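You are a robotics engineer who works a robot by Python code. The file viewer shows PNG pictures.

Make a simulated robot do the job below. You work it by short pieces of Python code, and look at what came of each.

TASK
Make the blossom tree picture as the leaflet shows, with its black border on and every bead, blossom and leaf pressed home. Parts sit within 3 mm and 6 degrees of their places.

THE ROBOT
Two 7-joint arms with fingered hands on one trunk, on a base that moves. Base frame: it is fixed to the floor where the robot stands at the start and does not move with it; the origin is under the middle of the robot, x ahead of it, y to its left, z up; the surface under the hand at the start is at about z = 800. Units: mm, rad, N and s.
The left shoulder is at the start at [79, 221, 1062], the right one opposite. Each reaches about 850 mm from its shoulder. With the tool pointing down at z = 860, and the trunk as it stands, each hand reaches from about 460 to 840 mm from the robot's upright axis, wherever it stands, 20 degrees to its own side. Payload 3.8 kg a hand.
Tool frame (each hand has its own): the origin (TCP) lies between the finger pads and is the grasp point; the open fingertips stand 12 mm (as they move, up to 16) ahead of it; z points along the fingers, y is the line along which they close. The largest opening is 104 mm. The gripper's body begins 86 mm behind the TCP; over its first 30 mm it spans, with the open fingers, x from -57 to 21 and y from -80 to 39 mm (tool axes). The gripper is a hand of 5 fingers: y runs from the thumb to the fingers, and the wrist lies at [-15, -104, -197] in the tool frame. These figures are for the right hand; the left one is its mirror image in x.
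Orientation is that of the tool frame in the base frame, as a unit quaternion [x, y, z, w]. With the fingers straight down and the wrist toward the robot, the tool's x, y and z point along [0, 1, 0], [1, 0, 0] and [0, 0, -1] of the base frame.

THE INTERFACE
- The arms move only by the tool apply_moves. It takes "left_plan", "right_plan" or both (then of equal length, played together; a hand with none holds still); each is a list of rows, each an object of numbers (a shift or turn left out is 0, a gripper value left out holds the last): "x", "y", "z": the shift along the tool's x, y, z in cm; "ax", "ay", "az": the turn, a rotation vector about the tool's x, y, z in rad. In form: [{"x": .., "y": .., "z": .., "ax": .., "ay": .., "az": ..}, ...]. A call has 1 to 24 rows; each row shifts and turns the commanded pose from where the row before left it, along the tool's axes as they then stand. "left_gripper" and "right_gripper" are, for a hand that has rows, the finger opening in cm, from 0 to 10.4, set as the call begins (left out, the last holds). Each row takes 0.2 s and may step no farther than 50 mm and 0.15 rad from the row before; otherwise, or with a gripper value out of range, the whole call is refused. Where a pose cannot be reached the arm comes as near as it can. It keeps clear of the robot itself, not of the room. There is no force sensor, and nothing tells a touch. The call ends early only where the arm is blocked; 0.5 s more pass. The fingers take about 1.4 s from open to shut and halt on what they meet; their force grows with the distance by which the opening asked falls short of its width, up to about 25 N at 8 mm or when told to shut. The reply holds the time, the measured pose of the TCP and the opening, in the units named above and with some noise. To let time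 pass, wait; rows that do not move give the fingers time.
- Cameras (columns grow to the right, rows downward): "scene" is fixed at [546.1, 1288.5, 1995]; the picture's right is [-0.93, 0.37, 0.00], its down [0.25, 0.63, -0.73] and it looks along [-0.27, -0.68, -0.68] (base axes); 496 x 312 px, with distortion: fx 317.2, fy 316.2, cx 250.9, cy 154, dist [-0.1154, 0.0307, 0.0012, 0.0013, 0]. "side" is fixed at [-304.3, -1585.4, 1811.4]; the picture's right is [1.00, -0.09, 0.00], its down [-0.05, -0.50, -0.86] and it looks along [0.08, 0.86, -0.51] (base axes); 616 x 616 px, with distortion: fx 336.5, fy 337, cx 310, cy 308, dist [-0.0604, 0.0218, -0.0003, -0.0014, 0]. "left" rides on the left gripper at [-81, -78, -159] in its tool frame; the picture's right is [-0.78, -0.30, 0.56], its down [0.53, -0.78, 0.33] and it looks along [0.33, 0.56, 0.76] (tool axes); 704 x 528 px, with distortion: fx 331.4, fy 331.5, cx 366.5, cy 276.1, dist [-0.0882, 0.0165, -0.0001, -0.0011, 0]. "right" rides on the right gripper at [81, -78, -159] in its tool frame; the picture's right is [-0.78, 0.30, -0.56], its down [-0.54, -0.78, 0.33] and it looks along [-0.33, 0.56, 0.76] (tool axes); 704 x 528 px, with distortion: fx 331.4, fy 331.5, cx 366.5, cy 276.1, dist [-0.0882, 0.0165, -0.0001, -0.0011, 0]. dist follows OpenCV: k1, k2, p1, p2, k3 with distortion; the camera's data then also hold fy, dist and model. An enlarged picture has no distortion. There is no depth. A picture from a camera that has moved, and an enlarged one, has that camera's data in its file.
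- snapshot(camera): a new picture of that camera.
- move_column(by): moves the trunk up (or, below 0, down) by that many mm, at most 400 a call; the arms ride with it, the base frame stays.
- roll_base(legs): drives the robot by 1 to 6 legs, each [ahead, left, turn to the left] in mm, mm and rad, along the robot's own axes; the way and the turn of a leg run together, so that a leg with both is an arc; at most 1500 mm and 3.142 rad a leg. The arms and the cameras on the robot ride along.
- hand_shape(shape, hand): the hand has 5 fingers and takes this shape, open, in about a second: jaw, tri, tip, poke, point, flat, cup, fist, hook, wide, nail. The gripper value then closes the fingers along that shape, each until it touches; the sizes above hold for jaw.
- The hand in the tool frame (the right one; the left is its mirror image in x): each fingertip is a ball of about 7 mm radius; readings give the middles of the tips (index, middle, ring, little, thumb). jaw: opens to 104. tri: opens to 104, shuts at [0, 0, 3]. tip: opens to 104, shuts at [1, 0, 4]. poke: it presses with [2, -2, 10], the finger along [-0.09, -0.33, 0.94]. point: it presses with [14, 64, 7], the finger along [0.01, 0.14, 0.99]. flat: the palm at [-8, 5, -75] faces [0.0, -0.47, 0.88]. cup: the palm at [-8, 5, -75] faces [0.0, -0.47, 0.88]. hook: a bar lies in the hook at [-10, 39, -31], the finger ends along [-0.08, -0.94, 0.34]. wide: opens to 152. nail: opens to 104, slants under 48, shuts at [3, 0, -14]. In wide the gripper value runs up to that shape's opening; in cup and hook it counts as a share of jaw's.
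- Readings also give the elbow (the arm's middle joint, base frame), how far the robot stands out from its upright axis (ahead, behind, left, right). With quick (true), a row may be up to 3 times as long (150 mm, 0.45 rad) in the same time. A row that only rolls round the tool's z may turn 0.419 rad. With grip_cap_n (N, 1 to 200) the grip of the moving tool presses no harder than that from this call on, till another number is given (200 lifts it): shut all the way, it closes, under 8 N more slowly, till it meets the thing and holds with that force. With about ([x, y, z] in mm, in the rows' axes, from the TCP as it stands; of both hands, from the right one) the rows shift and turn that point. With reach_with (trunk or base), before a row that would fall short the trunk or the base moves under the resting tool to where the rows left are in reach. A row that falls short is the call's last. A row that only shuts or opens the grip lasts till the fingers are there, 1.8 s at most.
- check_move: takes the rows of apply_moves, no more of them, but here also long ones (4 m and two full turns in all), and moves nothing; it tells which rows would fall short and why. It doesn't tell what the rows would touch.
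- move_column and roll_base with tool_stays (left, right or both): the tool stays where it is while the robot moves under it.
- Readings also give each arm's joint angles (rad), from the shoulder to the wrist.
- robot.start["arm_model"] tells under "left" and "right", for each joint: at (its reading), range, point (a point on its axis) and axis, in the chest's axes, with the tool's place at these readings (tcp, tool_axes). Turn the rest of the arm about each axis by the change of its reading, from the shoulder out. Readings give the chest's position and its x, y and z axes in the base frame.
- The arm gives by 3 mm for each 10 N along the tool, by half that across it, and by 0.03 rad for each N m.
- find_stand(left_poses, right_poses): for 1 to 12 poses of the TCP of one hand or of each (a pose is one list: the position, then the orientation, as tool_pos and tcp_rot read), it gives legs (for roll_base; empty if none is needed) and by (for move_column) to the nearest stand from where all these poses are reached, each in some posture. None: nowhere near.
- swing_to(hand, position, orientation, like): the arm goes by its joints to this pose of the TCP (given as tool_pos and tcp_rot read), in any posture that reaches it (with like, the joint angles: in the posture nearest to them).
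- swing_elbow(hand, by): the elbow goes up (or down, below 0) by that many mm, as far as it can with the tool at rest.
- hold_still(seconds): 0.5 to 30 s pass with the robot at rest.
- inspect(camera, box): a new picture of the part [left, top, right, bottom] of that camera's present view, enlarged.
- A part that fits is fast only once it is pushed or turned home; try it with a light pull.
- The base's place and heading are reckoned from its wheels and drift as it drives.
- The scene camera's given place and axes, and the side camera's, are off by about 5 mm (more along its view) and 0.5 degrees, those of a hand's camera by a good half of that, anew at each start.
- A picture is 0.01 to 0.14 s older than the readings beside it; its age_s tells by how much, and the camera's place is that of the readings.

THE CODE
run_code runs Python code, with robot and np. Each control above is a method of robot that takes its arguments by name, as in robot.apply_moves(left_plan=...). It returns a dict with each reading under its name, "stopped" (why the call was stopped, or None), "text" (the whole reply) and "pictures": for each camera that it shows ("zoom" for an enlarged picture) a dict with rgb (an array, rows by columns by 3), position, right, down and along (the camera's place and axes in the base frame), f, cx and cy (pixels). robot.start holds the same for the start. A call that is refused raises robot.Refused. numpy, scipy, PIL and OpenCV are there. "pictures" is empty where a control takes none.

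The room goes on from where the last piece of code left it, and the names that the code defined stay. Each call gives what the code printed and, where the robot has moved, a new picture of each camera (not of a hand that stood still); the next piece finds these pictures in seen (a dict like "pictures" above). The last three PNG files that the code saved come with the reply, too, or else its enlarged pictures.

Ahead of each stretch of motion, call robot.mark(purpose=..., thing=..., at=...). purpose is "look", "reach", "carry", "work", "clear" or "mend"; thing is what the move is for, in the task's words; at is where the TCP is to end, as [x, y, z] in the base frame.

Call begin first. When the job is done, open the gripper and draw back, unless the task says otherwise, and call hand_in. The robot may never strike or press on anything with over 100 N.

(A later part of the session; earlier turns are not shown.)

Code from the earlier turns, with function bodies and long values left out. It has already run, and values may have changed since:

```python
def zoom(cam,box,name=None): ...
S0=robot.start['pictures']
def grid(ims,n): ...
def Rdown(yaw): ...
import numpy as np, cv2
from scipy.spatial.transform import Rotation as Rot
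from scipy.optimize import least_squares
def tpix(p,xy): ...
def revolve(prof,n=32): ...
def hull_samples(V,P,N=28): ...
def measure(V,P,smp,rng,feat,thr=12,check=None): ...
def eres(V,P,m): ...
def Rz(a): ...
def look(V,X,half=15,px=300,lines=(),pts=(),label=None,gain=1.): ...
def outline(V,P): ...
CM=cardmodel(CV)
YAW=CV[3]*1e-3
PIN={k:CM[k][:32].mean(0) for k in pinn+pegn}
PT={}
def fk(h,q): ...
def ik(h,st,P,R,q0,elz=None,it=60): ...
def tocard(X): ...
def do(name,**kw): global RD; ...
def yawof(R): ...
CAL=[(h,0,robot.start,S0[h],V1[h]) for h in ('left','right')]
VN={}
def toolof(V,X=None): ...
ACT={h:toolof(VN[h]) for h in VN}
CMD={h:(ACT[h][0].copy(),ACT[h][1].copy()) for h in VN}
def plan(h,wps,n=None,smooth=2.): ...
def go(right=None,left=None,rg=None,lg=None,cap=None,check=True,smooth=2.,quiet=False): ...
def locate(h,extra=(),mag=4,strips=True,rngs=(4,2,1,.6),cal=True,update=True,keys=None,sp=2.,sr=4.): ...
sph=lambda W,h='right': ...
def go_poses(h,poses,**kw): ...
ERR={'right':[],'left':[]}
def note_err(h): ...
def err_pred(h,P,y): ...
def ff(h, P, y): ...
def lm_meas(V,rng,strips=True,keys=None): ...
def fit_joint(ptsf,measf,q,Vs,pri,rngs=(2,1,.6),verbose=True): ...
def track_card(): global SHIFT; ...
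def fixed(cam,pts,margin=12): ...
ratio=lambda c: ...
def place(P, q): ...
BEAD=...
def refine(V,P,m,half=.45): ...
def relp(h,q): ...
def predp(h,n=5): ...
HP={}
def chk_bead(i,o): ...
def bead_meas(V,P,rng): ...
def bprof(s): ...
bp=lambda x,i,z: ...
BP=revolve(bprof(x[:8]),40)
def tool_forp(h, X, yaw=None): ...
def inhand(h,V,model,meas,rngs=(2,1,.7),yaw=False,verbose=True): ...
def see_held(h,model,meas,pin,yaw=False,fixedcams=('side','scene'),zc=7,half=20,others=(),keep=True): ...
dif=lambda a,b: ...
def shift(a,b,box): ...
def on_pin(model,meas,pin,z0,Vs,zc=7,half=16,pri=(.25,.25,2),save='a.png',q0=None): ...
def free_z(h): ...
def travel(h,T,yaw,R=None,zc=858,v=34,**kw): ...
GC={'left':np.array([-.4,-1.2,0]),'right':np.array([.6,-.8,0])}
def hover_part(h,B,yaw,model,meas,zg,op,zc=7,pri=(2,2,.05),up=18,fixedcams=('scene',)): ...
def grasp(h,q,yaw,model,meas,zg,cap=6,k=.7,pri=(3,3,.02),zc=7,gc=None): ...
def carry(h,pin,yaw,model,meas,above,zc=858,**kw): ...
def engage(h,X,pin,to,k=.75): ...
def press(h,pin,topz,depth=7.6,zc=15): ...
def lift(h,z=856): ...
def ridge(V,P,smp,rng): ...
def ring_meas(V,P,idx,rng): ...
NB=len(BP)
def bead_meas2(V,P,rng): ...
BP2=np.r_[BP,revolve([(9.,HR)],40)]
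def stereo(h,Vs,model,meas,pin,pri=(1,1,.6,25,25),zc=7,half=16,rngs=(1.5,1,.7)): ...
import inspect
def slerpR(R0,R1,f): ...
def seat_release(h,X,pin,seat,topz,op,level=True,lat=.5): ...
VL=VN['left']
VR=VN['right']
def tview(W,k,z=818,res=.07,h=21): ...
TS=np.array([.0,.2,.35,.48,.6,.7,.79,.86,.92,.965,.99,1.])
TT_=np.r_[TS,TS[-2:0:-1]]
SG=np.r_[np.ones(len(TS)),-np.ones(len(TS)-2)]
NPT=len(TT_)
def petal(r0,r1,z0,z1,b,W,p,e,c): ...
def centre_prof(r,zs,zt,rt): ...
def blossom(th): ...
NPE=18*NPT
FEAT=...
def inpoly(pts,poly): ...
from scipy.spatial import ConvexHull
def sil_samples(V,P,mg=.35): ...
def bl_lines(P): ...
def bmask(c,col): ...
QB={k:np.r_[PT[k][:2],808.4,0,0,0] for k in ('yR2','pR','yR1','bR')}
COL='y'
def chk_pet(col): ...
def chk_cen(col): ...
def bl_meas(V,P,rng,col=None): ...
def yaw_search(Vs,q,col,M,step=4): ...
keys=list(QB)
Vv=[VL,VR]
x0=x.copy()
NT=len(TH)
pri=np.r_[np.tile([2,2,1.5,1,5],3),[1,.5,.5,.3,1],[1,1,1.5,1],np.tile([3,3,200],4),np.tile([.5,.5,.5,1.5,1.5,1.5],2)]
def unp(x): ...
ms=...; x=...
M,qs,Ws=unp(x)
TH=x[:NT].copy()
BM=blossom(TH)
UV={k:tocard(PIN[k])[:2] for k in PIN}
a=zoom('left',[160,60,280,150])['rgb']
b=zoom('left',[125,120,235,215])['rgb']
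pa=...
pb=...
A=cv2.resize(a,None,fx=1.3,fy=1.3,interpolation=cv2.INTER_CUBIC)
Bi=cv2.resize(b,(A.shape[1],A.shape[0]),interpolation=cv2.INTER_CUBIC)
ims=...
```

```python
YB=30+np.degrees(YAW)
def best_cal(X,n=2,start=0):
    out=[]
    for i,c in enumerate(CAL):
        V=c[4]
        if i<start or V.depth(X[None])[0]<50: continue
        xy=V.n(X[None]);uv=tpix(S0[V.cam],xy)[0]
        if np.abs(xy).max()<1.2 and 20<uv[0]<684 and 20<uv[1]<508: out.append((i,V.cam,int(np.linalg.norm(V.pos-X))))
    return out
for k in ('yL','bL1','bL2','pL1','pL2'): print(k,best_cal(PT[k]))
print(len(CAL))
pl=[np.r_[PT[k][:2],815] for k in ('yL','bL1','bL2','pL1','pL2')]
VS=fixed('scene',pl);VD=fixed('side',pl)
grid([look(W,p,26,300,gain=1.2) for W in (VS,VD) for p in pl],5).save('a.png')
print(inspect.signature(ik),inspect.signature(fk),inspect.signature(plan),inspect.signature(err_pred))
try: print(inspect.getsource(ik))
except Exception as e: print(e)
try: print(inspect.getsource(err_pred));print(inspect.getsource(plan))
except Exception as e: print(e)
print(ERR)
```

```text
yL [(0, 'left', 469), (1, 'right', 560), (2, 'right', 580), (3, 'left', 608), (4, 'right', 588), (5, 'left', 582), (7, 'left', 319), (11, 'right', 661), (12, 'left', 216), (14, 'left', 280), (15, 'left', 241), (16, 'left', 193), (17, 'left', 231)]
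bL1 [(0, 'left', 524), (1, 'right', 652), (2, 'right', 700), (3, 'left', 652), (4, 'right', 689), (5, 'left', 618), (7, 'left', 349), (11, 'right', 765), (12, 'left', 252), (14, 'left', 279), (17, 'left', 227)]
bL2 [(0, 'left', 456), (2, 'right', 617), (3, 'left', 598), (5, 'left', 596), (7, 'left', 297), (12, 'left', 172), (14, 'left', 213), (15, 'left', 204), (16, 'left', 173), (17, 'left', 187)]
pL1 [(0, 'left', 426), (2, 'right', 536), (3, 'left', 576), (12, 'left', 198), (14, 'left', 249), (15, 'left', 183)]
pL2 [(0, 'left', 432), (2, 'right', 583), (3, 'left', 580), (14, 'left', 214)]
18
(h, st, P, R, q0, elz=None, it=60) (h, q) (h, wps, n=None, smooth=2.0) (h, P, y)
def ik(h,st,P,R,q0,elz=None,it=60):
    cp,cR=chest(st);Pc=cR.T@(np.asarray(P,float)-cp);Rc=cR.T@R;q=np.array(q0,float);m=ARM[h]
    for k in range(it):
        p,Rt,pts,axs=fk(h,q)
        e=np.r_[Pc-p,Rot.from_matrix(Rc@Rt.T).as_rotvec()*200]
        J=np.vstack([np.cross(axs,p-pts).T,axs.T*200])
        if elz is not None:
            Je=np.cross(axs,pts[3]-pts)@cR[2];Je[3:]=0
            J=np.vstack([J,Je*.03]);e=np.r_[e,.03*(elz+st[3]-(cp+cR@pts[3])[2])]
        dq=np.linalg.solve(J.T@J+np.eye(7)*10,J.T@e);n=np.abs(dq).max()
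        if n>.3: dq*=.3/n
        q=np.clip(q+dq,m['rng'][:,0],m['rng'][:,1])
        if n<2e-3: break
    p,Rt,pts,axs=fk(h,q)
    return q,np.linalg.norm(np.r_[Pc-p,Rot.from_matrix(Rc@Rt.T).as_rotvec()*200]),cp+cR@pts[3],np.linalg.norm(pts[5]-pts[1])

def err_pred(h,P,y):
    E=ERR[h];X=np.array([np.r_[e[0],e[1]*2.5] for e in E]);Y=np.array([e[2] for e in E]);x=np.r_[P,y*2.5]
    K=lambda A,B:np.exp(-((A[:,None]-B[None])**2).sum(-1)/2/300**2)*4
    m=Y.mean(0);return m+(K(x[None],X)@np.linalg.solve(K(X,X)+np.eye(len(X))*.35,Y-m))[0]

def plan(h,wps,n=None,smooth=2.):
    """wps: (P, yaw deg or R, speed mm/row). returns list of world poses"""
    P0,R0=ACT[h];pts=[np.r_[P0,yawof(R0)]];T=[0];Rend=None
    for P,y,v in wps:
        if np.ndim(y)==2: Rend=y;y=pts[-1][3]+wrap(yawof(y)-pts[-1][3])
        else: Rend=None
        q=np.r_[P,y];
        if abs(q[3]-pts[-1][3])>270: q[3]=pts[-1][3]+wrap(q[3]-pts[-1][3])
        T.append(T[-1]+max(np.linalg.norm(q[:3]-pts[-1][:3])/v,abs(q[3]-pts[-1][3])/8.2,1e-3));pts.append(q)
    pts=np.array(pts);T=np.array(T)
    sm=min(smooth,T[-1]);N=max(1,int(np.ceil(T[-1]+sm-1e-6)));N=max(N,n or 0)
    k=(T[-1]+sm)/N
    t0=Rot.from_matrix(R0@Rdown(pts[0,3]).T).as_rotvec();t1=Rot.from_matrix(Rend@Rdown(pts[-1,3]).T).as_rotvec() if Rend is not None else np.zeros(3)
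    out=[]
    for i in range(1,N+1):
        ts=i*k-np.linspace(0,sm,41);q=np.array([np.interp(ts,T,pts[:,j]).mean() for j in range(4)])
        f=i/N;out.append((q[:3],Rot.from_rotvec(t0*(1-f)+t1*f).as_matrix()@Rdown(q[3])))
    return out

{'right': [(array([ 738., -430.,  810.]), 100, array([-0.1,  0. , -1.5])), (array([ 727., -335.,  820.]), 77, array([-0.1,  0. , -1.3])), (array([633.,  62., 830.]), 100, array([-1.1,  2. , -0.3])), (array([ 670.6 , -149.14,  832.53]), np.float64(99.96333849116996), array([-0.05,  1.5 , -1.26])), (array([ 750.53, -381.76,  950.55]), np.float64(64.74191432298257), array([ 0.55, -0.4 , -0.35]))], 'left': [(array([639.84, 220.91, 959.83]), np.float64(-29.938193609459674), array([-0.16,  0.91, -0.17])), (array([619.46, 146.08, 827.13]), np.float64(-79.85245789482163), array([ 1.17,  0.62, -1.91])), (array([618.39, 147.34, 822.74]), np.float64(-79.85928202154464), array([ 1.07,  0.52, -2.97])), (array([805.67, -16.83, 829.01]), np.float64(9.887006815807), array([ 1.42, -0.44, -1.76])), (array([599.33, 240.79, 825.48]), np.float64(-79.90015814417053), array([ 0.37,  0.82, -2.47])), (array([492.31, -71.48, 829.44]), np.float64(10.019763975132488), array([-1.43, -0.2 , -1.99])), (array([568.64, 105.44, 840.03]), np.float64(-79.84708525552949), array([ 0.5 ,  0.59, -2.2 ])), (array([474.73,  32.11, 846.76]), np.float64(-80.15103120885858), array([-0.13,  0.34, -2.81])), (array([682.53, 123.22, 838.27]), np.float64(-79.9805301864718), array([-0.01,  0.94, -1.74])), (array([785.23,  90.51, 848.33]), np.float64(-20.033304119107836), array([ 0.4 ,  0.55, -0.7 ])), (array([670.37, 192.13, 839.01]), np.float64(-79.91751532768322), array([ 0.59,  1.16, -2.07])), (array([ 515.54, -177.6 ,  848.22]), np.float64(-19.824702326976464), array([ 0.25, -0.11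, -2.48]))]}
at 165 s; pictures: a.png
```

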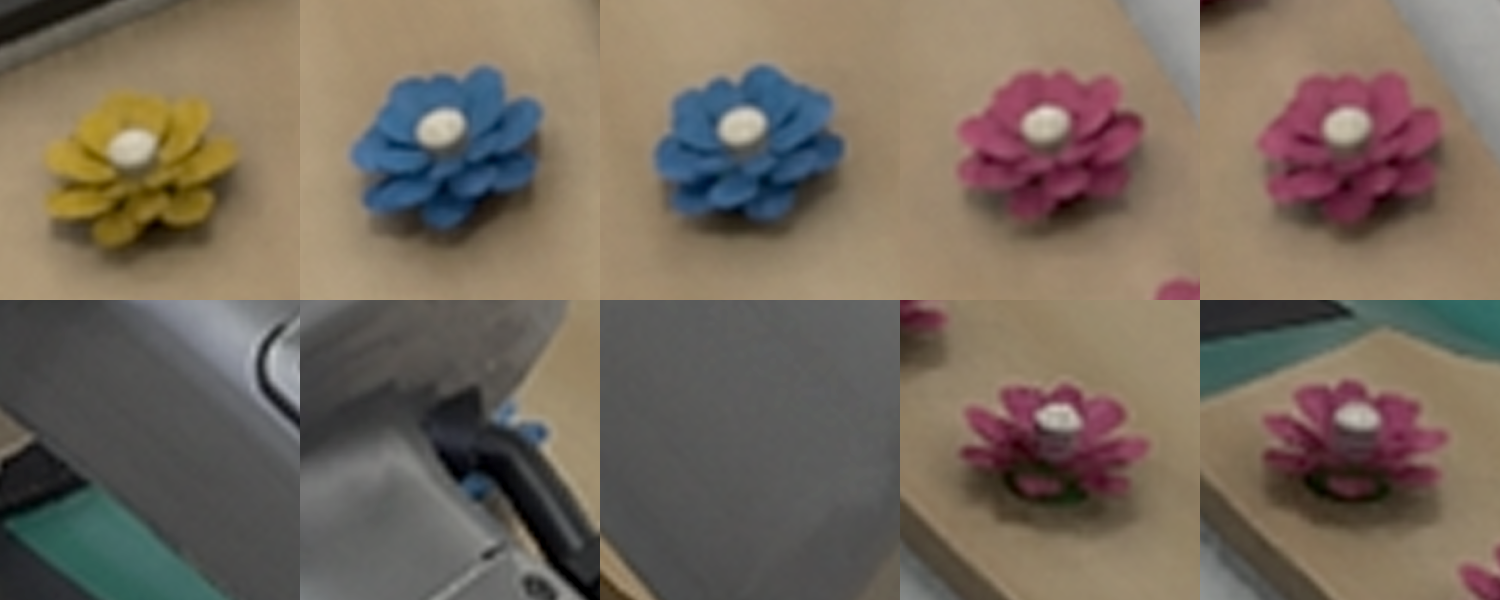

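```python
def fit_bl(k,Vs,q0=None,pri=(3,3,.3,1,1,300),search=True,rngs=(2,1.3,.8)):
    global COL
    COL=k[0];q=(np.r_[PT[k][:2],808.4,0,0,0] if q0 is None else q0).copy()
    if search:
        best=None
        for y in range(0,60,12):
            q1=q.copy();q1[5]=np.radians(y)*1e3
            try: q1,ms,Ws=fit_joint(lambda q:place(BM,q),bl_meas,q1,Vs,pri,(2.2,1.5,1.),verbose=False)
            except Exception as e: continue
            sc=sum(np.exp(-eres(W,place(BM,q1),m)**2/2).sum() for W,m in zip(Ws,ms) if len(m[0]))
            if best is None or sc>best[0]: best=(sc,q1)
        q=best[1]
    q,ms,Ws=fit_joint(lambda q:place(BM,q),bl_meas,q,Vs,pri,rngs);return q,ms,Ws
ims=[];ims2=[]
for k,ci in (('yL',17),('bL1',17),('bL2',16),('pL1',15),('pL2',14)):
    q0=np.r_[PT[k][:2],808.4,0,0,0]+([2,2,0,0,0,0] if k=='yL' else 0)
    q_,ms,Ws=fit_bl(k,[VS,CAL[ci][4]],q0);QB[k]=q_;print(k,q_[:3],np.degrees(q_[5]*1e-3)%60)
    for L,W,m in zip((ims,ims2),Ws,ms): L.append(look(W,q_[:3]+[0,0,7],24,360,bl_lines(place(BM,q_))[:12],[(m[4],(0,255,0))]))
grid(ims+ims2,5).save('a.png')
print({k:round(np.degrees(v[5]*1e-3)%60,1) for k,v in QB.items()},YB)
```

```text
fit [633.49 114.5  808.33  -0.13   0.18  79.85] sd [0.11 0.21 0.25 0.99 0.99 5.66] [105, 107] med 0.39
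yL [633.49 114.5  808.33] 4.5752756591379455
fit [717.1  217.45 808.31   0.01   0.03 371.56] sd [ 0.19  0.14  0.22  1.    1.   14.63] [124, 6] med 0.25
bL1 [717.1  217.45 808.31] 21.28905039380956
fit [578.55 182.57 808.23   0.02  -0.46 651.96] sd [0.07 0.06 0.19 1.   1.   4.97] [120, 115] med 0.43
bL2 [578.55 182.57 808.23] 37.35438522566704
fit [453.42 118.18 808.18   0.08  -0.04  18.93] sd [0.08 0.12 0.21 0.99 0.99 4.98] [119, 112] med 0.29
pL1 [453.42 118.18 808.18] 1.0844569591963673
fit [438.74 176.72 808.49  -0.49  -0.03 262.28] sd [0.1  0.19 0.23 0.99 0.99 5.19] [118, 114] med 0.37
pL2 [438.74 176.72 808.49] 15.027788012224558
{'yR2': np.float64(36.9), 'pR': np.float64(49.3), 'yR1': np.float64(7.0), 'bR': np.float64(14.0), 'yL': np.float64(4.6), 'bL1': np.float64(21.3), 'bL2': np.float64(37.4), 'pL1': np.float64(1.1), 'pL2': np.float64(15.0)} 40.215598272310245
at 165 s; pictures: a.png
```

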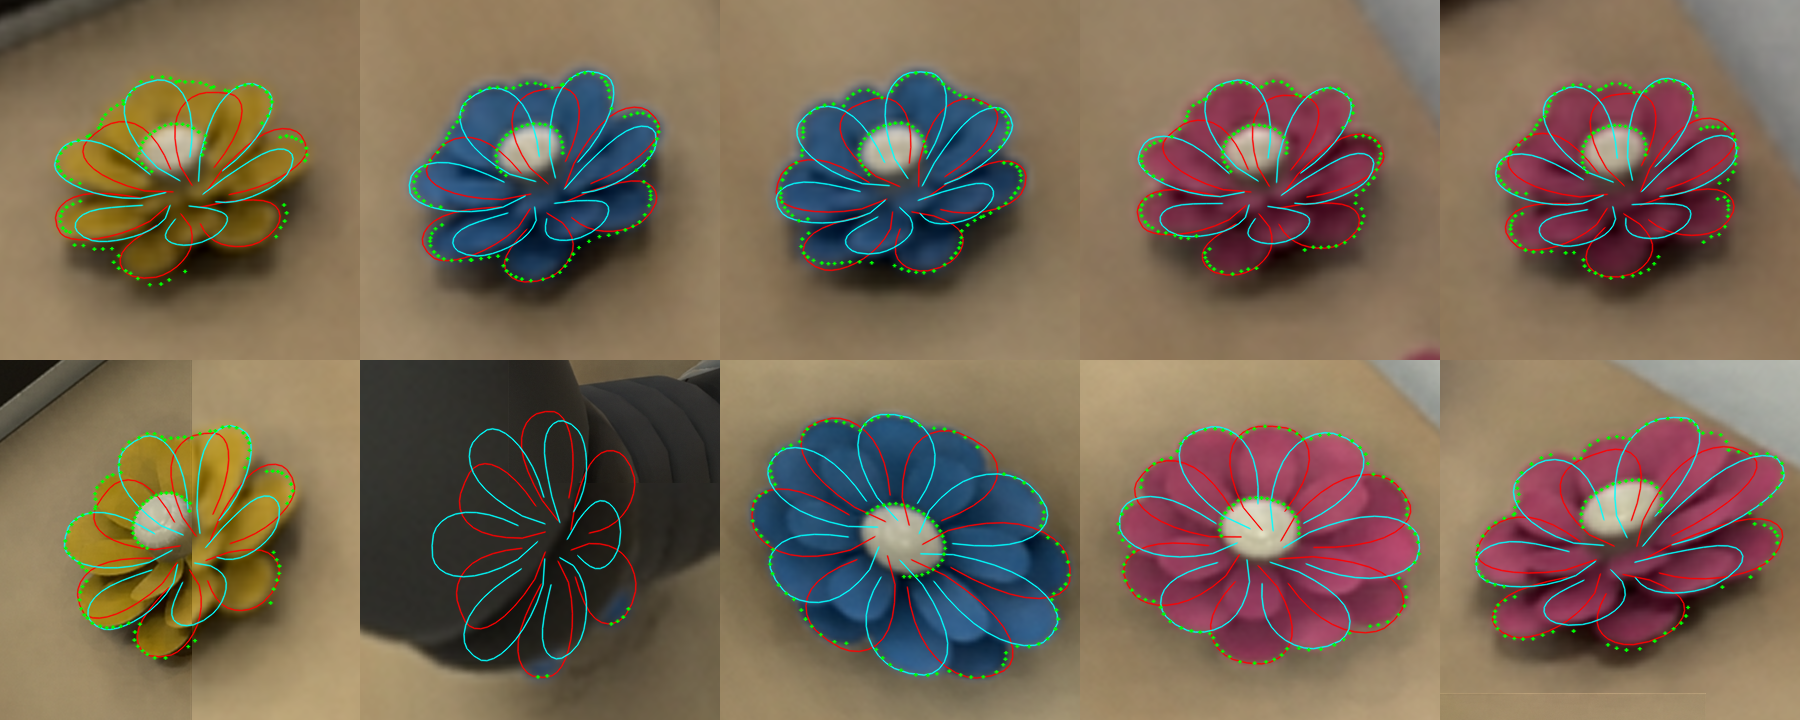

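```python
def wps(h,T,yaw,R=None,zc=860,v=34,vup=13,vdown=10):
    P0,R0=ACT[h];Ta=ff(h,T,yaw);w=[]
    if P0[2]<zc-3: w.append((np.r_[P0[:2],zc],yawof(R0),vup))
    return w+[(np.r_[Ta[:2],max(zc,Ta[2]+1)],yaw,v),(Ta,yaw if R is None else R,vdown)]
def hoverT(h,B,yaw,z):
    G=np.r_[B[:2],0]-Rdown(yaw)@GC[h];G[2]=z;return G
B4=np.r_[BEAD['b4'][:2],808.4]
robot.mark(purpose="reach",thing="the fourth bead (right hand) and the first yellow blossom (left hand)",at=[837,-444,821])
do('hand_shape',shape='tip',hand='right')
TR_=hoverT('right',B4,60,838.5);TL_=hoverT('left',QB['yL'],-25.4,841)
go(right=wps('right',TR_,60,zc=875,v=22),left=wps('left',TL_,-25.4,zc=864),rg=29,lg=45,cap=6)
ACT['right']=(TR_,ACT['right'][1]);ACT['left']=(TL_,ACT['left'][1])
VR=locate('right',[B4+[0,0,7]]);note_err('right')
VL=locate('left',[QB['yL'][:3]+[0,0,7],PIN['BR']+[0,0,15]]);note_err('left')
q,ms,Vs=fit_joint(lambda q:place(BP,q),bead_meas,B4,[VR]+[fixed(c,[B4]) for c in ('scene','side')],(2,2,.05));print('was',B4)
grid([look(W,q[:3]+[0,0,12],35,400,[(outline(W,place(BP,q)),(255,0,0))]+sph(W,'right'),[(m[4],(0,255,0))],gain=1.3) for W,m in zip(Vs,ms)],len(Vs)).save('a.png')
```

```text
right 16 rows t 169.6 read-aim [1.7 1.6 0.5] w 29.6 elbow [477.3, -500.2, 1089.7] tips [[-0.1, 21.6, 4.3], [-9.0, -4.4, -47.4], [0.3, -23.2, 2.4]]
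left 16 rows t 169.6 read-aim [3.  0.9 4.3] w 44.4 elbow [229.8, 284.6, 1031.5] tips [[0.3, 29.8, 3.9], [7.7, -3.5, -47.1], [0.4, -29.8, 2.6]]
right tool [ 835.3  -442.04  838.9 ] yaw 60.20 tilt [-2.3  1.5] | -aim [-2.91  1.79  0.4 ] [1.5 2.3 3.4] | -cmd [-3.38  0.69 -0.56] [-3.3  5.8  1.1] | sd 1.80 3.17 n 15 med 0.05 tiles 2
left tool [634.25 114.41 841.25] yaw -25.44 tilt [7.4 3.6] | -aim [-0.5   0.07  0.25] [ 3.6 -7.4 -0.7] | -cmd [-0.5   0.52 -2.17] [ 1.3 -4.5 -0.4] | sd 0.05 0.20 n 787 med 0.30 tiles 7
fit [ 836.25 -443.67  808.39] sd [0.23 0.26 0.05] [22, 37, 20] med 0.27
was [ 837.3  -444.22  808.4 ]
at 170 s; pictures: scene, right, left, side, a.png
```

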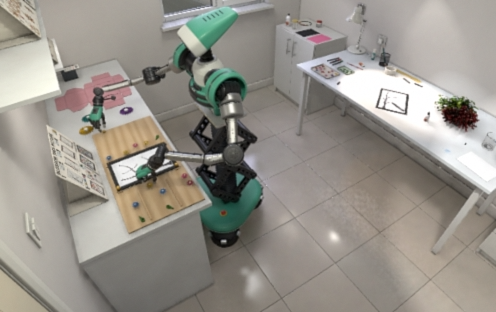

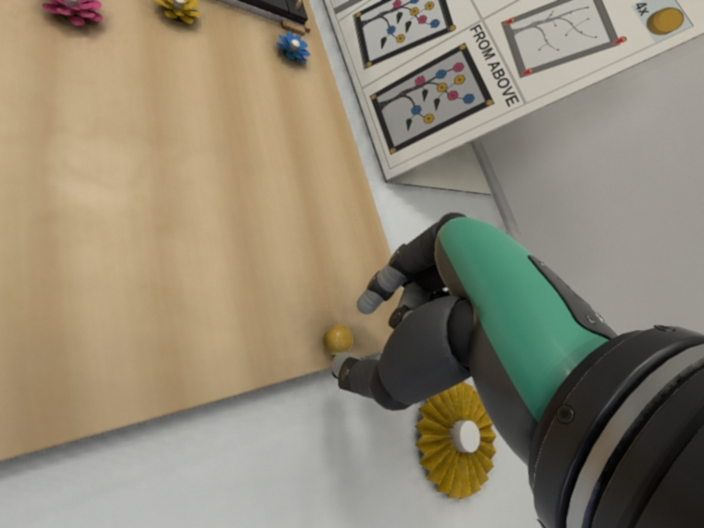

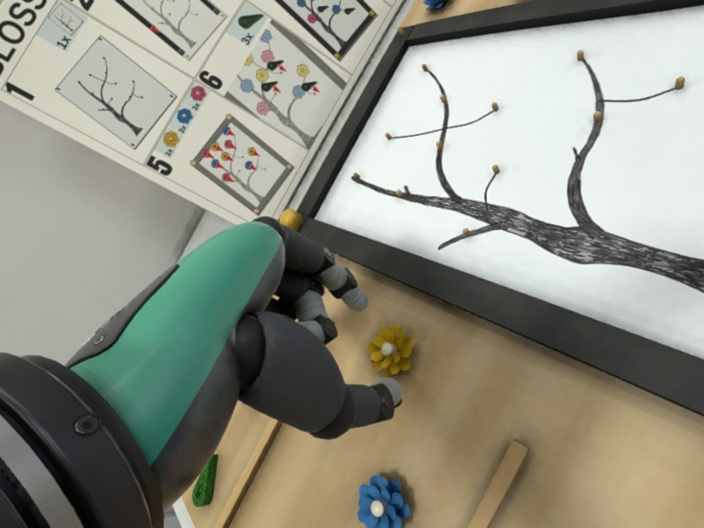

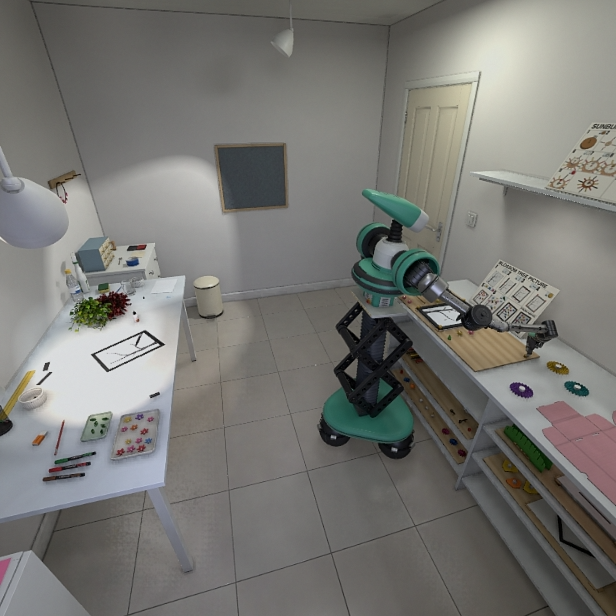

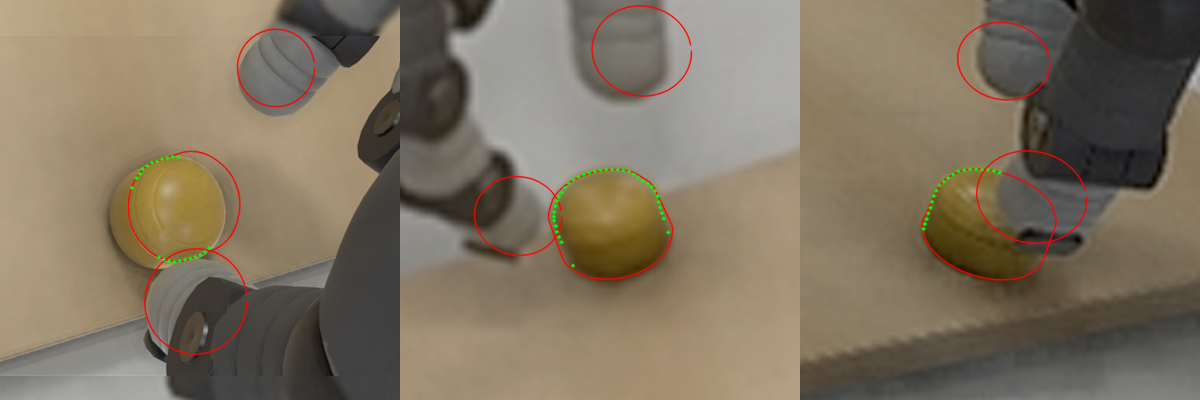

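```python
ERR['right'].pop();CAL.pop(-2)
LMB={k:(k[0],QB[k]) for k in QB}
_lm1=lm_meas
def lm_meas(V,rng,strips=True,keys=None):
    out=_lm1(V,rng,strips,keys)
    if V.cam in ('left','right'):
        for k,(col,q_) in LMB.items():
            X=q_[:3]+[0,0,8]
            if V.depth(X[None])[0]<60: continue
            xy=V.n(X[None]);uv=tpix(S0[V.cam],xy)[0]
            if np.abs(xy).max()>1.3 or not(0<uv[0]<704 and 0<uv[1]<528): continue
            P=place(BM,q_);m=bl_meas(V,P,min(rng,3),col)
            if len(m[0])>=25: out.append((k,P,m[:5]+(m[5]*.35,)))
    return out
_loc0=locate
def locate(h,extra=(),**kw):
    ex=list(extra)+([q_[:3]+[0,0,8] for c,q_ in LMB.values()] if kw.pop('bl',True) else [])
    return _loc0(h,ex,**kw)
Rr=CMD['right'][1]@Rot.from_rotvec([0,0,0]).as_matrix()
ACT['right']=(TR_,Rdown(60))
VR=locate('right',[B4+[0,0,7]],cal=False)
print([(k,len(m[0])) for k,P,m in VR.ms])
q,ms,Vs=fit_joint(lambda q:place(BP,q),bead_meas,B4,[VR]+[fixed(c,[B4]) for c in ('scene','side')],(2,2,.05),(3,2,1,.6));print('was',B4)
ACT['right']=toolof(Vs[0]);print(ACT['right'][0],TR_)
grid([look(W,q[:3]+[0,0,12],35,400,[(outline(W,place(BP,q)),(255,0,0))]+sph(W,'right'),[(m[4],(0,255,0))],gain=1.3) for W,m in zip(Vs,ms)],len(Vs)).save('a.png')
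```

```text
right tool [ 839.01 -443.06  839.02] yaw 59.96 tilt [-0.4  1.4] | -aim [0.79 0.76 0.52] [ 1.4  0.4 -0.7] | -cmd [ 0.33 -0.34 -0.44] [-3.3  3.9 -3.1] | sd 0.86 2.29 n 224 med 0.22 tiles 4
[('S1', 6), ('pR', 48), ('yR1', 50), ('bR', 120)]
fit [ 836.1  -443.88  808.39] sd [0.22 0.23 0.05] [52, 38, 20] med 0.39
was [ 837.3  -444.22  808.4 ]
[ 838.13 -442.46  839.39] [ 838.21 -443.83  838.5 ]
at 170 s; pictures: a.png
```

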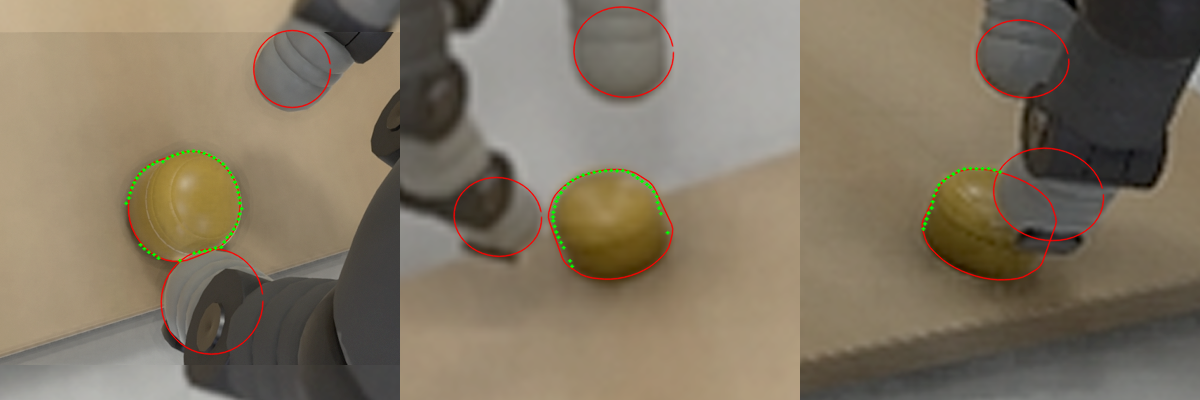

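```python
note_err('right')
def grasp(h,q,yaw,model,meas,zg,cap=6,k=.7,pri=(3,3,.05),zc=7,gc=None,fx=('scene','side'),others=(),half=28,rngs=(3,2,1,.7),lines=None):
    G=np.r_[q[:2],0]-Rdown(yaw)@(GC[h] if gc is None else gc);G[2]=zg;P,R=ACT[h]
    Ga=G.copy();Ga[:2]=P[:2]+(G[:2]-P[:2])*(k if np.linalg.norm(G[:2]-P[:2])<3 else 1)
    go(**{h:[(np.r_[Ga[:2],zg+.6*(P[2]-zg)],yaw,5),(Ga,yaw,5)]},quiet=True)
    go(**{h:[],h[0]+'g':0},cap=cap)
    X=q[:3]+[0,0,zc];V=locate(h,[X],cal=False)
    q2,ms,Vs=fit_joint(lambda q:place(model,q),meas,q,[V]+[locate(o,[X],cal=False) for o in others]+[fixed(c,[X]) for c in fx],pri,rngs);ACT[h]=toolof(Vs[0]);HP[h]=relp(h,q2);print('tool',ACT[h][0],'in hand',HP[h][0],'moved',q2-q)
    ln=lines or (lambda W,P:[(outline(W,P),(255,0,0))])
    grid([look(W,q2[:3]+[0,0,zc],half,380,ln(W,place(model,q2))+sph(W,h),[(m[4],(0,255,0))],W.cam,gain=1.3) for W,m in zip(Vs,ms)]+[look(W,q2[:3]+[0,0,zc],half,380,gain=1.3) for W in Vs],len(Vs)).save('b.png')
    return q2
robot.mark(purpose="reach",thing="the fourth bead",at=[837,-444,821])
q4=grasp('right',q,60,BP,bead_meas,820.6)
```

```text
right 1 rows t 172.1 read-aim [-0.2  0.2  1.8] w 14.9 elbow [482.5, -493.3, 1090.6] tips [[0.7, 15.1, 5.6], [-9.0, -4.4, -47.4], [0.2, -16.0, 3.3]]
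right tool [ 837.69 -443.58  821.31] yaw 59.90 tilt [-0.8  1.5] | -aim [ 0.33 -0.4   0.71] [ 1.5  0.8 -1.8] | -cmd [-0.22 -0.23  0.65] [-4.3  1.2 -8.3] | sd 1.44 3.48 n 117 med 0.18 tiles 2
fit [ 835.34 -444.07  808.39] sd [0.22 0.29 0.05] [40, 34, 13] med 0.33
tool [ 835.4  -444.38  822.09] in hand [ 0.2   0.25 13.71] moved [-0.76 -0.19 -0.01]
at 172 s; pictures: scene, right, side, b.png
```

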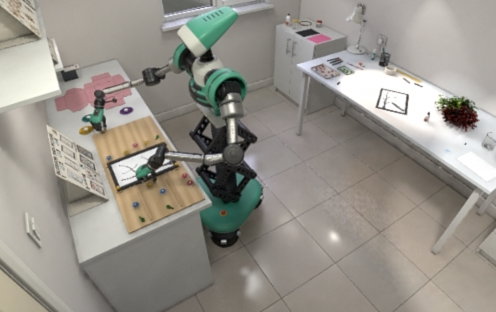

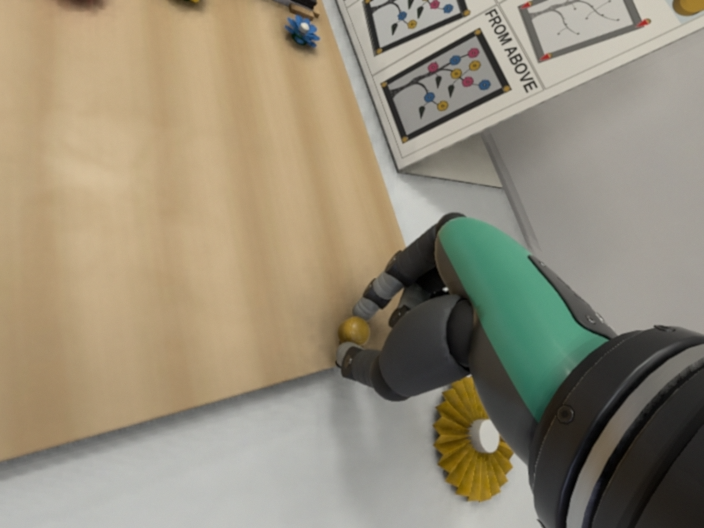

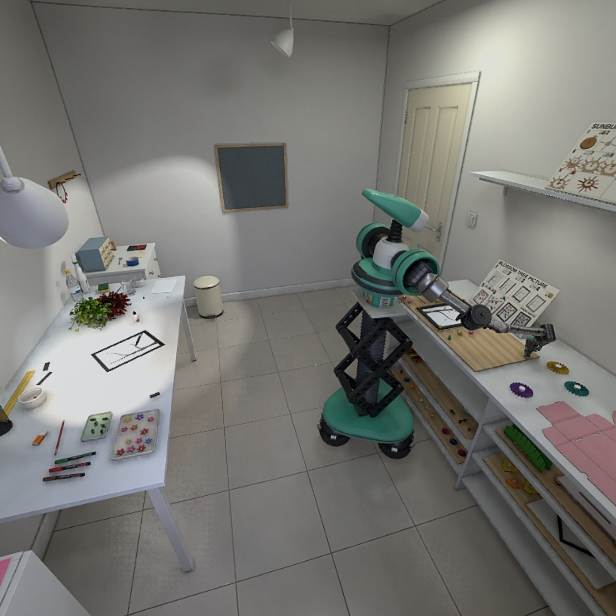

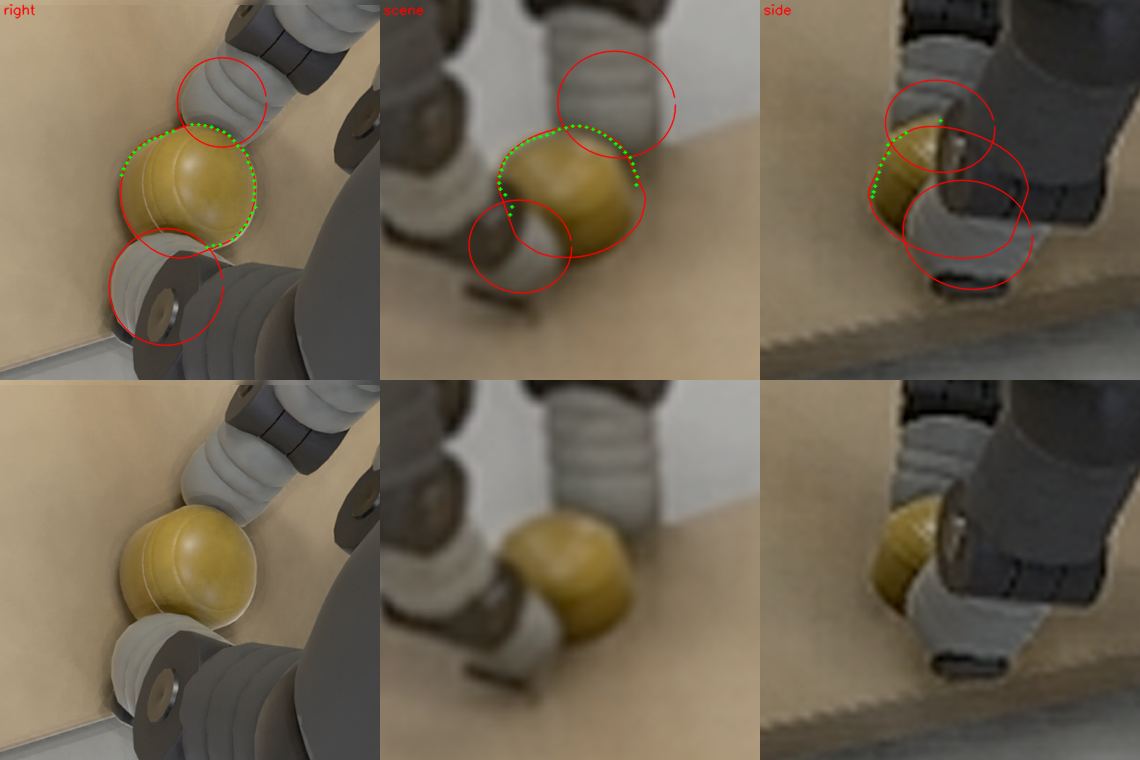

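```python
ACT['right']=(np.array([836.2,-443.9,821.4]),ACT['right'][1]);HP['right']=relp('right',q4);print(HP['right'][0])
def see2(h,model,meas,pin,pri,others=None,fx=('side','scene'),zc=7,half=16,rngs=(2.5,1.5,1,.7),lines=None,px=380):
    X0=predp(h)[:3]+[0,0,zc];o=['left' if h=='right' else 'right'] if others is None else others
    Vs=[locate(h,[X0,PIN[pin]],cal=False)]+[locate(k,[X0,PIN[pin]],cal=False) for k in o]+[fixed(c,[X0]) for c in fx]
    q,ms,Vs=fit_joint(lambda q:place(model,q),meas,predp(h,len(pri)),Vs,pri,rngs);ACT[h]=toolof(Vs[0]);HP[h]=relp(h,q)
    print('PART - PIN',pin,(q[:3]-PIN[pin]).round(2),'tilt',q[3:5].round(0),('yaw %.1f'%np.degrees(q[5]*1e-3) if len(q)>5 else ''),'in hand',HP[h][0])
    Pw=place(model,q);ln=lines or (lambda W,P:[(outline(W,P),(255,0,0))]+([(P[NB:],(255,0,255))] if model is BP2 else []))
    grid([look(W,q[:3]+[0,0,zc],half,px,ln(W,Pw)+[(outline(W,CM[pin]),(0,200,255))],[(m[4],(0,255,0))],W.cam,gain=1.3) for W,m in zip(Vs,ms)]+[look(W,q[:3]+[0,0,zc],half,px,gain=1.3) for W in Vs],len(Vs)).save('b.png')
    globals()['LV']=Vs;return q
robot.mark(purpose="carry",thing="bead onto the far right corner pin",at=[823,-124,835])
Pt,Rt=tool_forp('right',PIN['TR']+[0,0,21.5],60)
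travel('right',Pt,60,Rt,zc=862,v=30,vup=11,vdown=7)
q=see2('right',BP2,bead_meas2,'TR',(2,2,1.5,50,50));note_err('right')
```

```text
[ 0.64 -0.57 13.02]
right 19 rows t 176.6 read-aim [-4.  -0.2 -1.5] w 13.4 elbow [495.7, -394.3, 1061.9] tips [[0.1, 14.1, 3.5], [-8.0, -1.2, -58.7], [-0.6, -14.2, 3.2]]
right tool [ 819.37 -124.48  850.07] yaw 61.05 tilt [-0.   6.2] | -aim [-5.02 -1.09  1.16] [ 6.2 -2.1 18.4] | -cmd [-0.21  0.42 -1.24] [0.4 0.4 2.6] | sd 0.07 0.28 n 752 med 0.44 tiles 11
left tool [634.68 114.64 841.2 ] yaw -25.42 tilt [8.6 3.4] | -aim [ 0.43  0.23 -0.05] [-0.2 -1.2  0.3] | -cmd [-0.07  0.75 -2.22] [ 1.1 -5.7 -0.1] | sd 0.04 0.19 n 929 med 0.32 tiles 10
fit [ 819.27 -124.67  837.41  -44.83  -40.71] sd [0.09 0.08 0.08 7.31 5.94] [52, 64, 14, 29] med 0.53
PART - PIN TR [-4.25 -1.1  23.02] tilt [-45. -41.]  in hand [-0.04 -0.29 12.62]
at 177 s; pictures: scene, right, side, b.png
```

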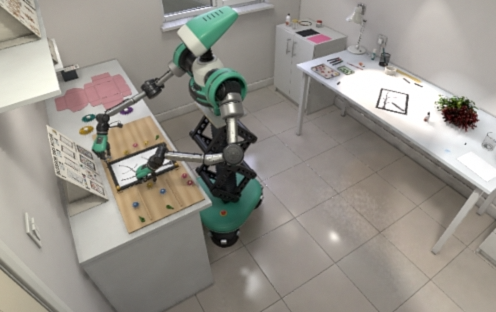

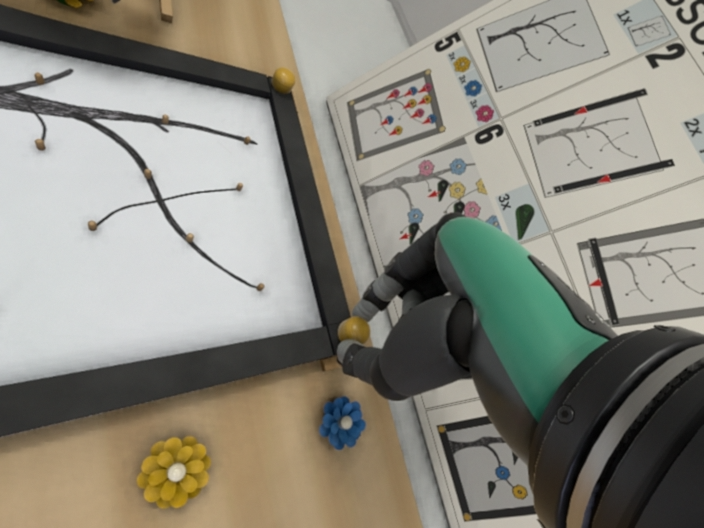

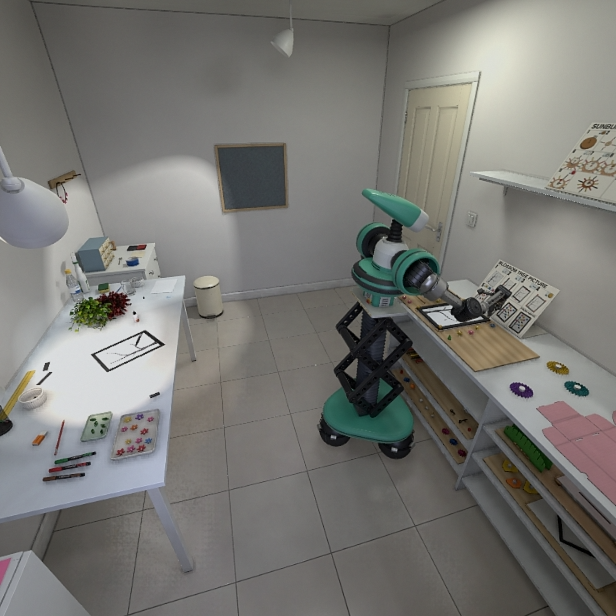

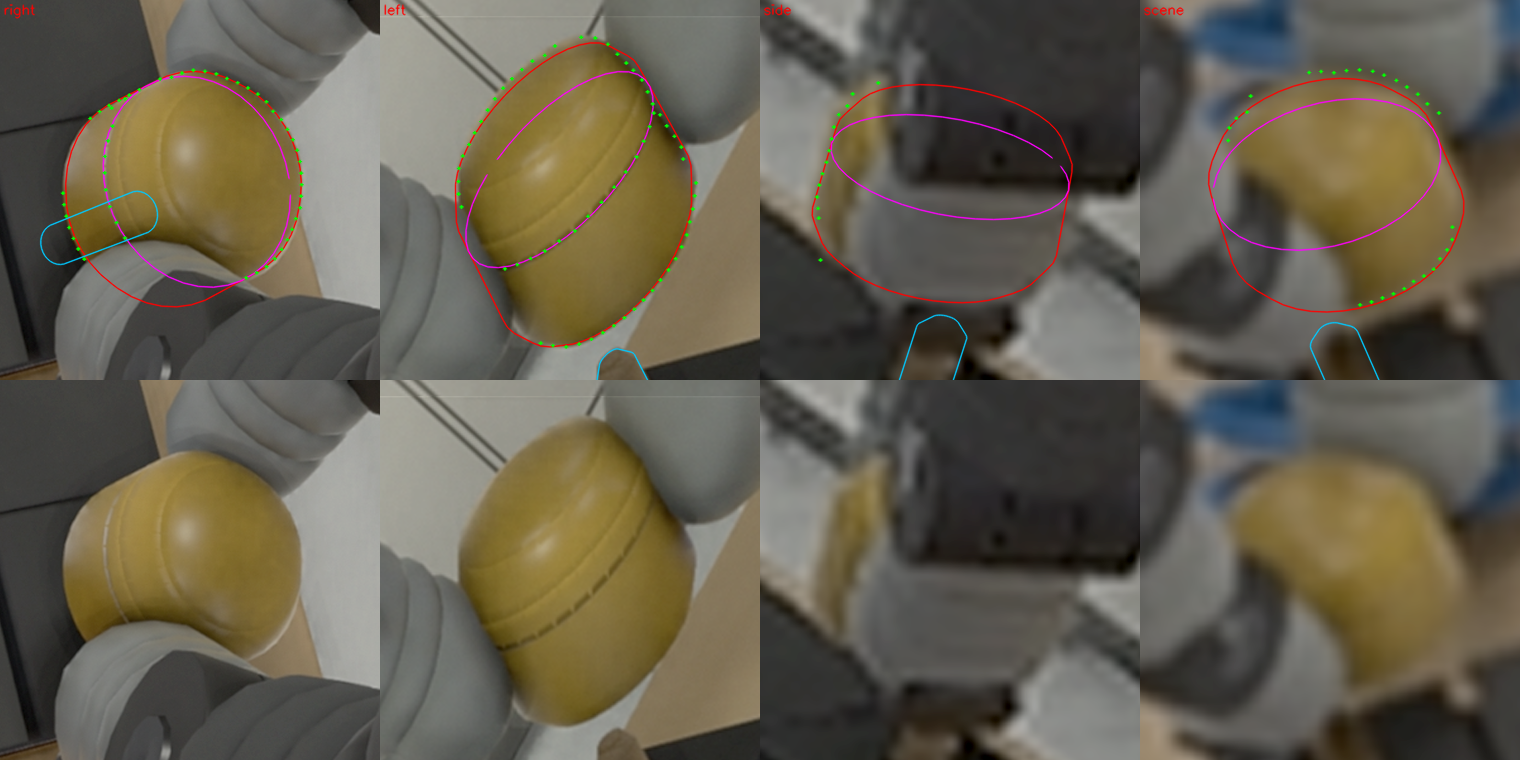

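```python
track_card()
def lm_meas(V,rng,strips=True,keys=None):
    out=_lm1(V,rng,strips,keys)
    if V.cam in ('left','right') and sum(len(m[0]) for k,P,m in out)<200:
        for k,(col,q_) in LMB.items():
            X=q_[:3]+[0,0,8]
            if V.depth(X[None])[0]<60: continue
            xy=V.n(X[None]);uv=tpix(S0[V.cam],xy)[0]
            if np.abs(xy).max()>1.3 or not(0<uv[0]<704 and 0<uv[1]<528): continue
            P=place(BM,q_);m=bl_meas(V,P,min(rng,3),col)
            if len(m[0])>=25: out.append((k,P,m[:5]+(m[5]*.35,)))
    return out
q=see2('right',BP2,bead_meas2,'TR',(2,2,1.5,50,50))
for V in (VN['right'],VN['left']):
    print([(k,len(m[0]),round(float(np.median(eres(V,P,m[:5]+(V.depth(P[m[0]]),)))),2),round(float(np.median(np.abs(eres(V,P,m[:5]+(V.depth(P[m[0]]),))))),2)) for k,P,m in V.ms])
```

```text
card shift [ 0.47 -0.26  1.95] [256, 329]
right tool [ 819.37 -124.48  850.02] yaw 61.05 tilt [0.1 6.5] | -aim [-0.01 -0.01 -0.02] [ 0.2 -0.1 -0.1] | -cmd [-0.22  0.41 -1.29] [0.7 0.3 2.5] | sd 0.07 0.29 n 572 med 0.53 tiles 11
left tool [634.65 114.65 841.22] yaw -25.41 tilt [8.8 3.4] | -aim [-0.03  0.01  0.03] [ 0.  -0.1  0.1] | -cmd [-0.1   0.76 -2.2 ] [ 1.1 -5.9  0.1] | sd 0.04 0.19 n 786 med 0.33 tiles 10
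fit [ 819.27 -124.67  837.43  -47.12  -42.28] sd [0.09 0.08 0.08 7.3  5.95] [52, 64, 14, 23] med 0.51
PART - PIN TR [-4.26 -1.11 23.03] tilt [-47. -42.]  in hand [-0.04 -0.29 12.56]
[('g4', 26, -0.0, 0.04), ('l2', 26, -0.0, 0.03), ('g3', 22, -0.03, 0.08), ('g5', 16, -0.06, 0.06), ('g2', 16, -0.06, 0.06), ('g6', 18, -0.03, 0.03), ('g7', 27, 0.0, 0.02), ('g1', 21, -0.01, 0.11), ('l1', 25, 0.0, 0.03), ('L1', 28, 0.02, 0.02), ('L2', 55, -0.12, 0.12), ('S1', 85, 0.09, 0.13), ('tree', 207, -0.01, 0.02)]
[('g4', 26, 0.01, 0.02), ('l2', 27, 0.01, 0.02), ('l3', 27, -0.02, 0.02), ('g3', 19, -0.01, 0.03), ('g5', 16, -0.03, 0.04), ('g9', 25, -0.02, 0.04), ('g2', 12, -0.03, 0.06), ('g6', 17, -0.03, 0.03), ('g8', 14, -0.02, 0.02), ('g7', 27, -0.02, 0.03), ('g1', 20, 0.02, 0.05), ('l1', 27, 0.0, 0.02), ('L1', 74, 0.05, 0.07), ('L2', 31, -0.07, 0.07), ('S1', 105, -0.09, 0.1), ('tree', 319, -0.02, 0.03)]
at 177 s; pictures: b.png
```

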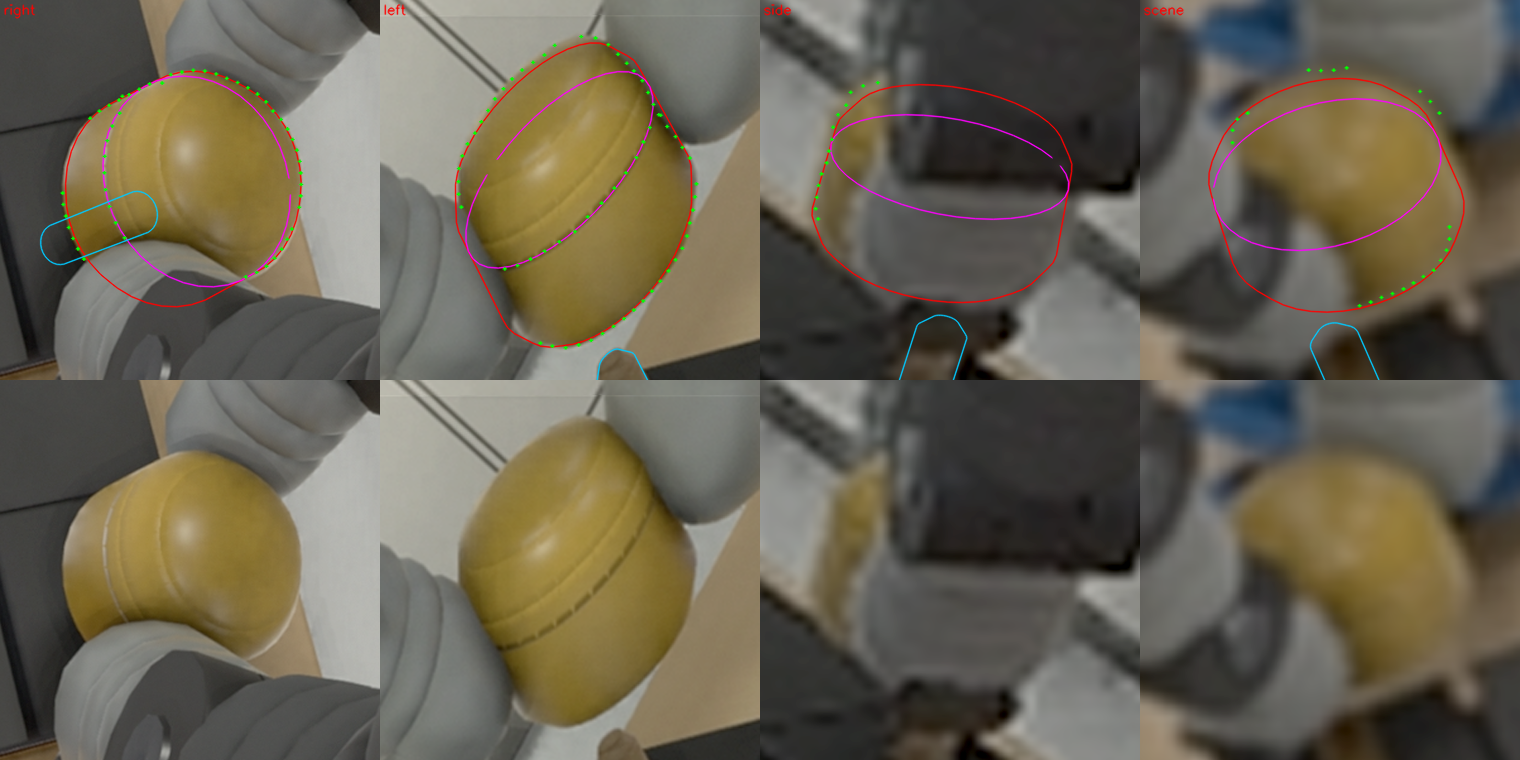

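```python
def approach(h,pin,above,yaw=None,fs=(.3,.7,1)):
    P,R=ACT[h];Pt,Rt=tool_forp(h,PIN[pin]+[0,0,above],yawof(R) if yaw is None else yaw)
    go_poses(h,[(P+(Pt-P)*[min(1,f*1.25),min(1,f*1.25),f],slerpR(R,Rt,min(1,f*1.25))) for f in fs])
approach('right','TR',17.8)
q=see2('right',BP2,bead_meas2,'TR',(2,2,1.5,50,50))
```

```text
right 3 rows t 177.5 read-aim [ 1.5  0.8 -0.5] w 13.4 tips [[0.5, 13.5, 4.5], [-8.0, -1.2, -58.7], [1.0, -15.2, 2.8]]
right tool [ 824.75 -123.55  844.69] yaw 61.07 tilt [-38.7  45.3] | -aim [ 0.59  0.41 -0.05] [-8.2 -3.6  1. ] | -cmd [ 0.38  0.84 -1.37] [-7.4 -3.2  3.5] | sd 0.07 0.27 n 560 med 0.50 tiles 11
left tool [634.68 114.65 841.22] yaw -25.42 tilt [8.6 3.7] | -aim [ 0.03  0.   -0.  ] [ 0.3  0.1 -0. ] | -cmd [-0.07  0.76 -2.2 ] [ 1.4 -5.7  0.1] | sd 0.04 0.19 n 777 med 0.32 tiles 10
fit [ 823.73 -123.28  831.91    0.41    0.07] sd [0.09 0.08 0.07 6.97 6.18] [54, 66, 16, 12] med 0.57
PART - PIN TR [ 0.21  0.29 17.51] tilt [0. 0.]  in hand [ 0.31 -0.53 12.82]
at 178 s; pictures: scene, right, side, b.png
```

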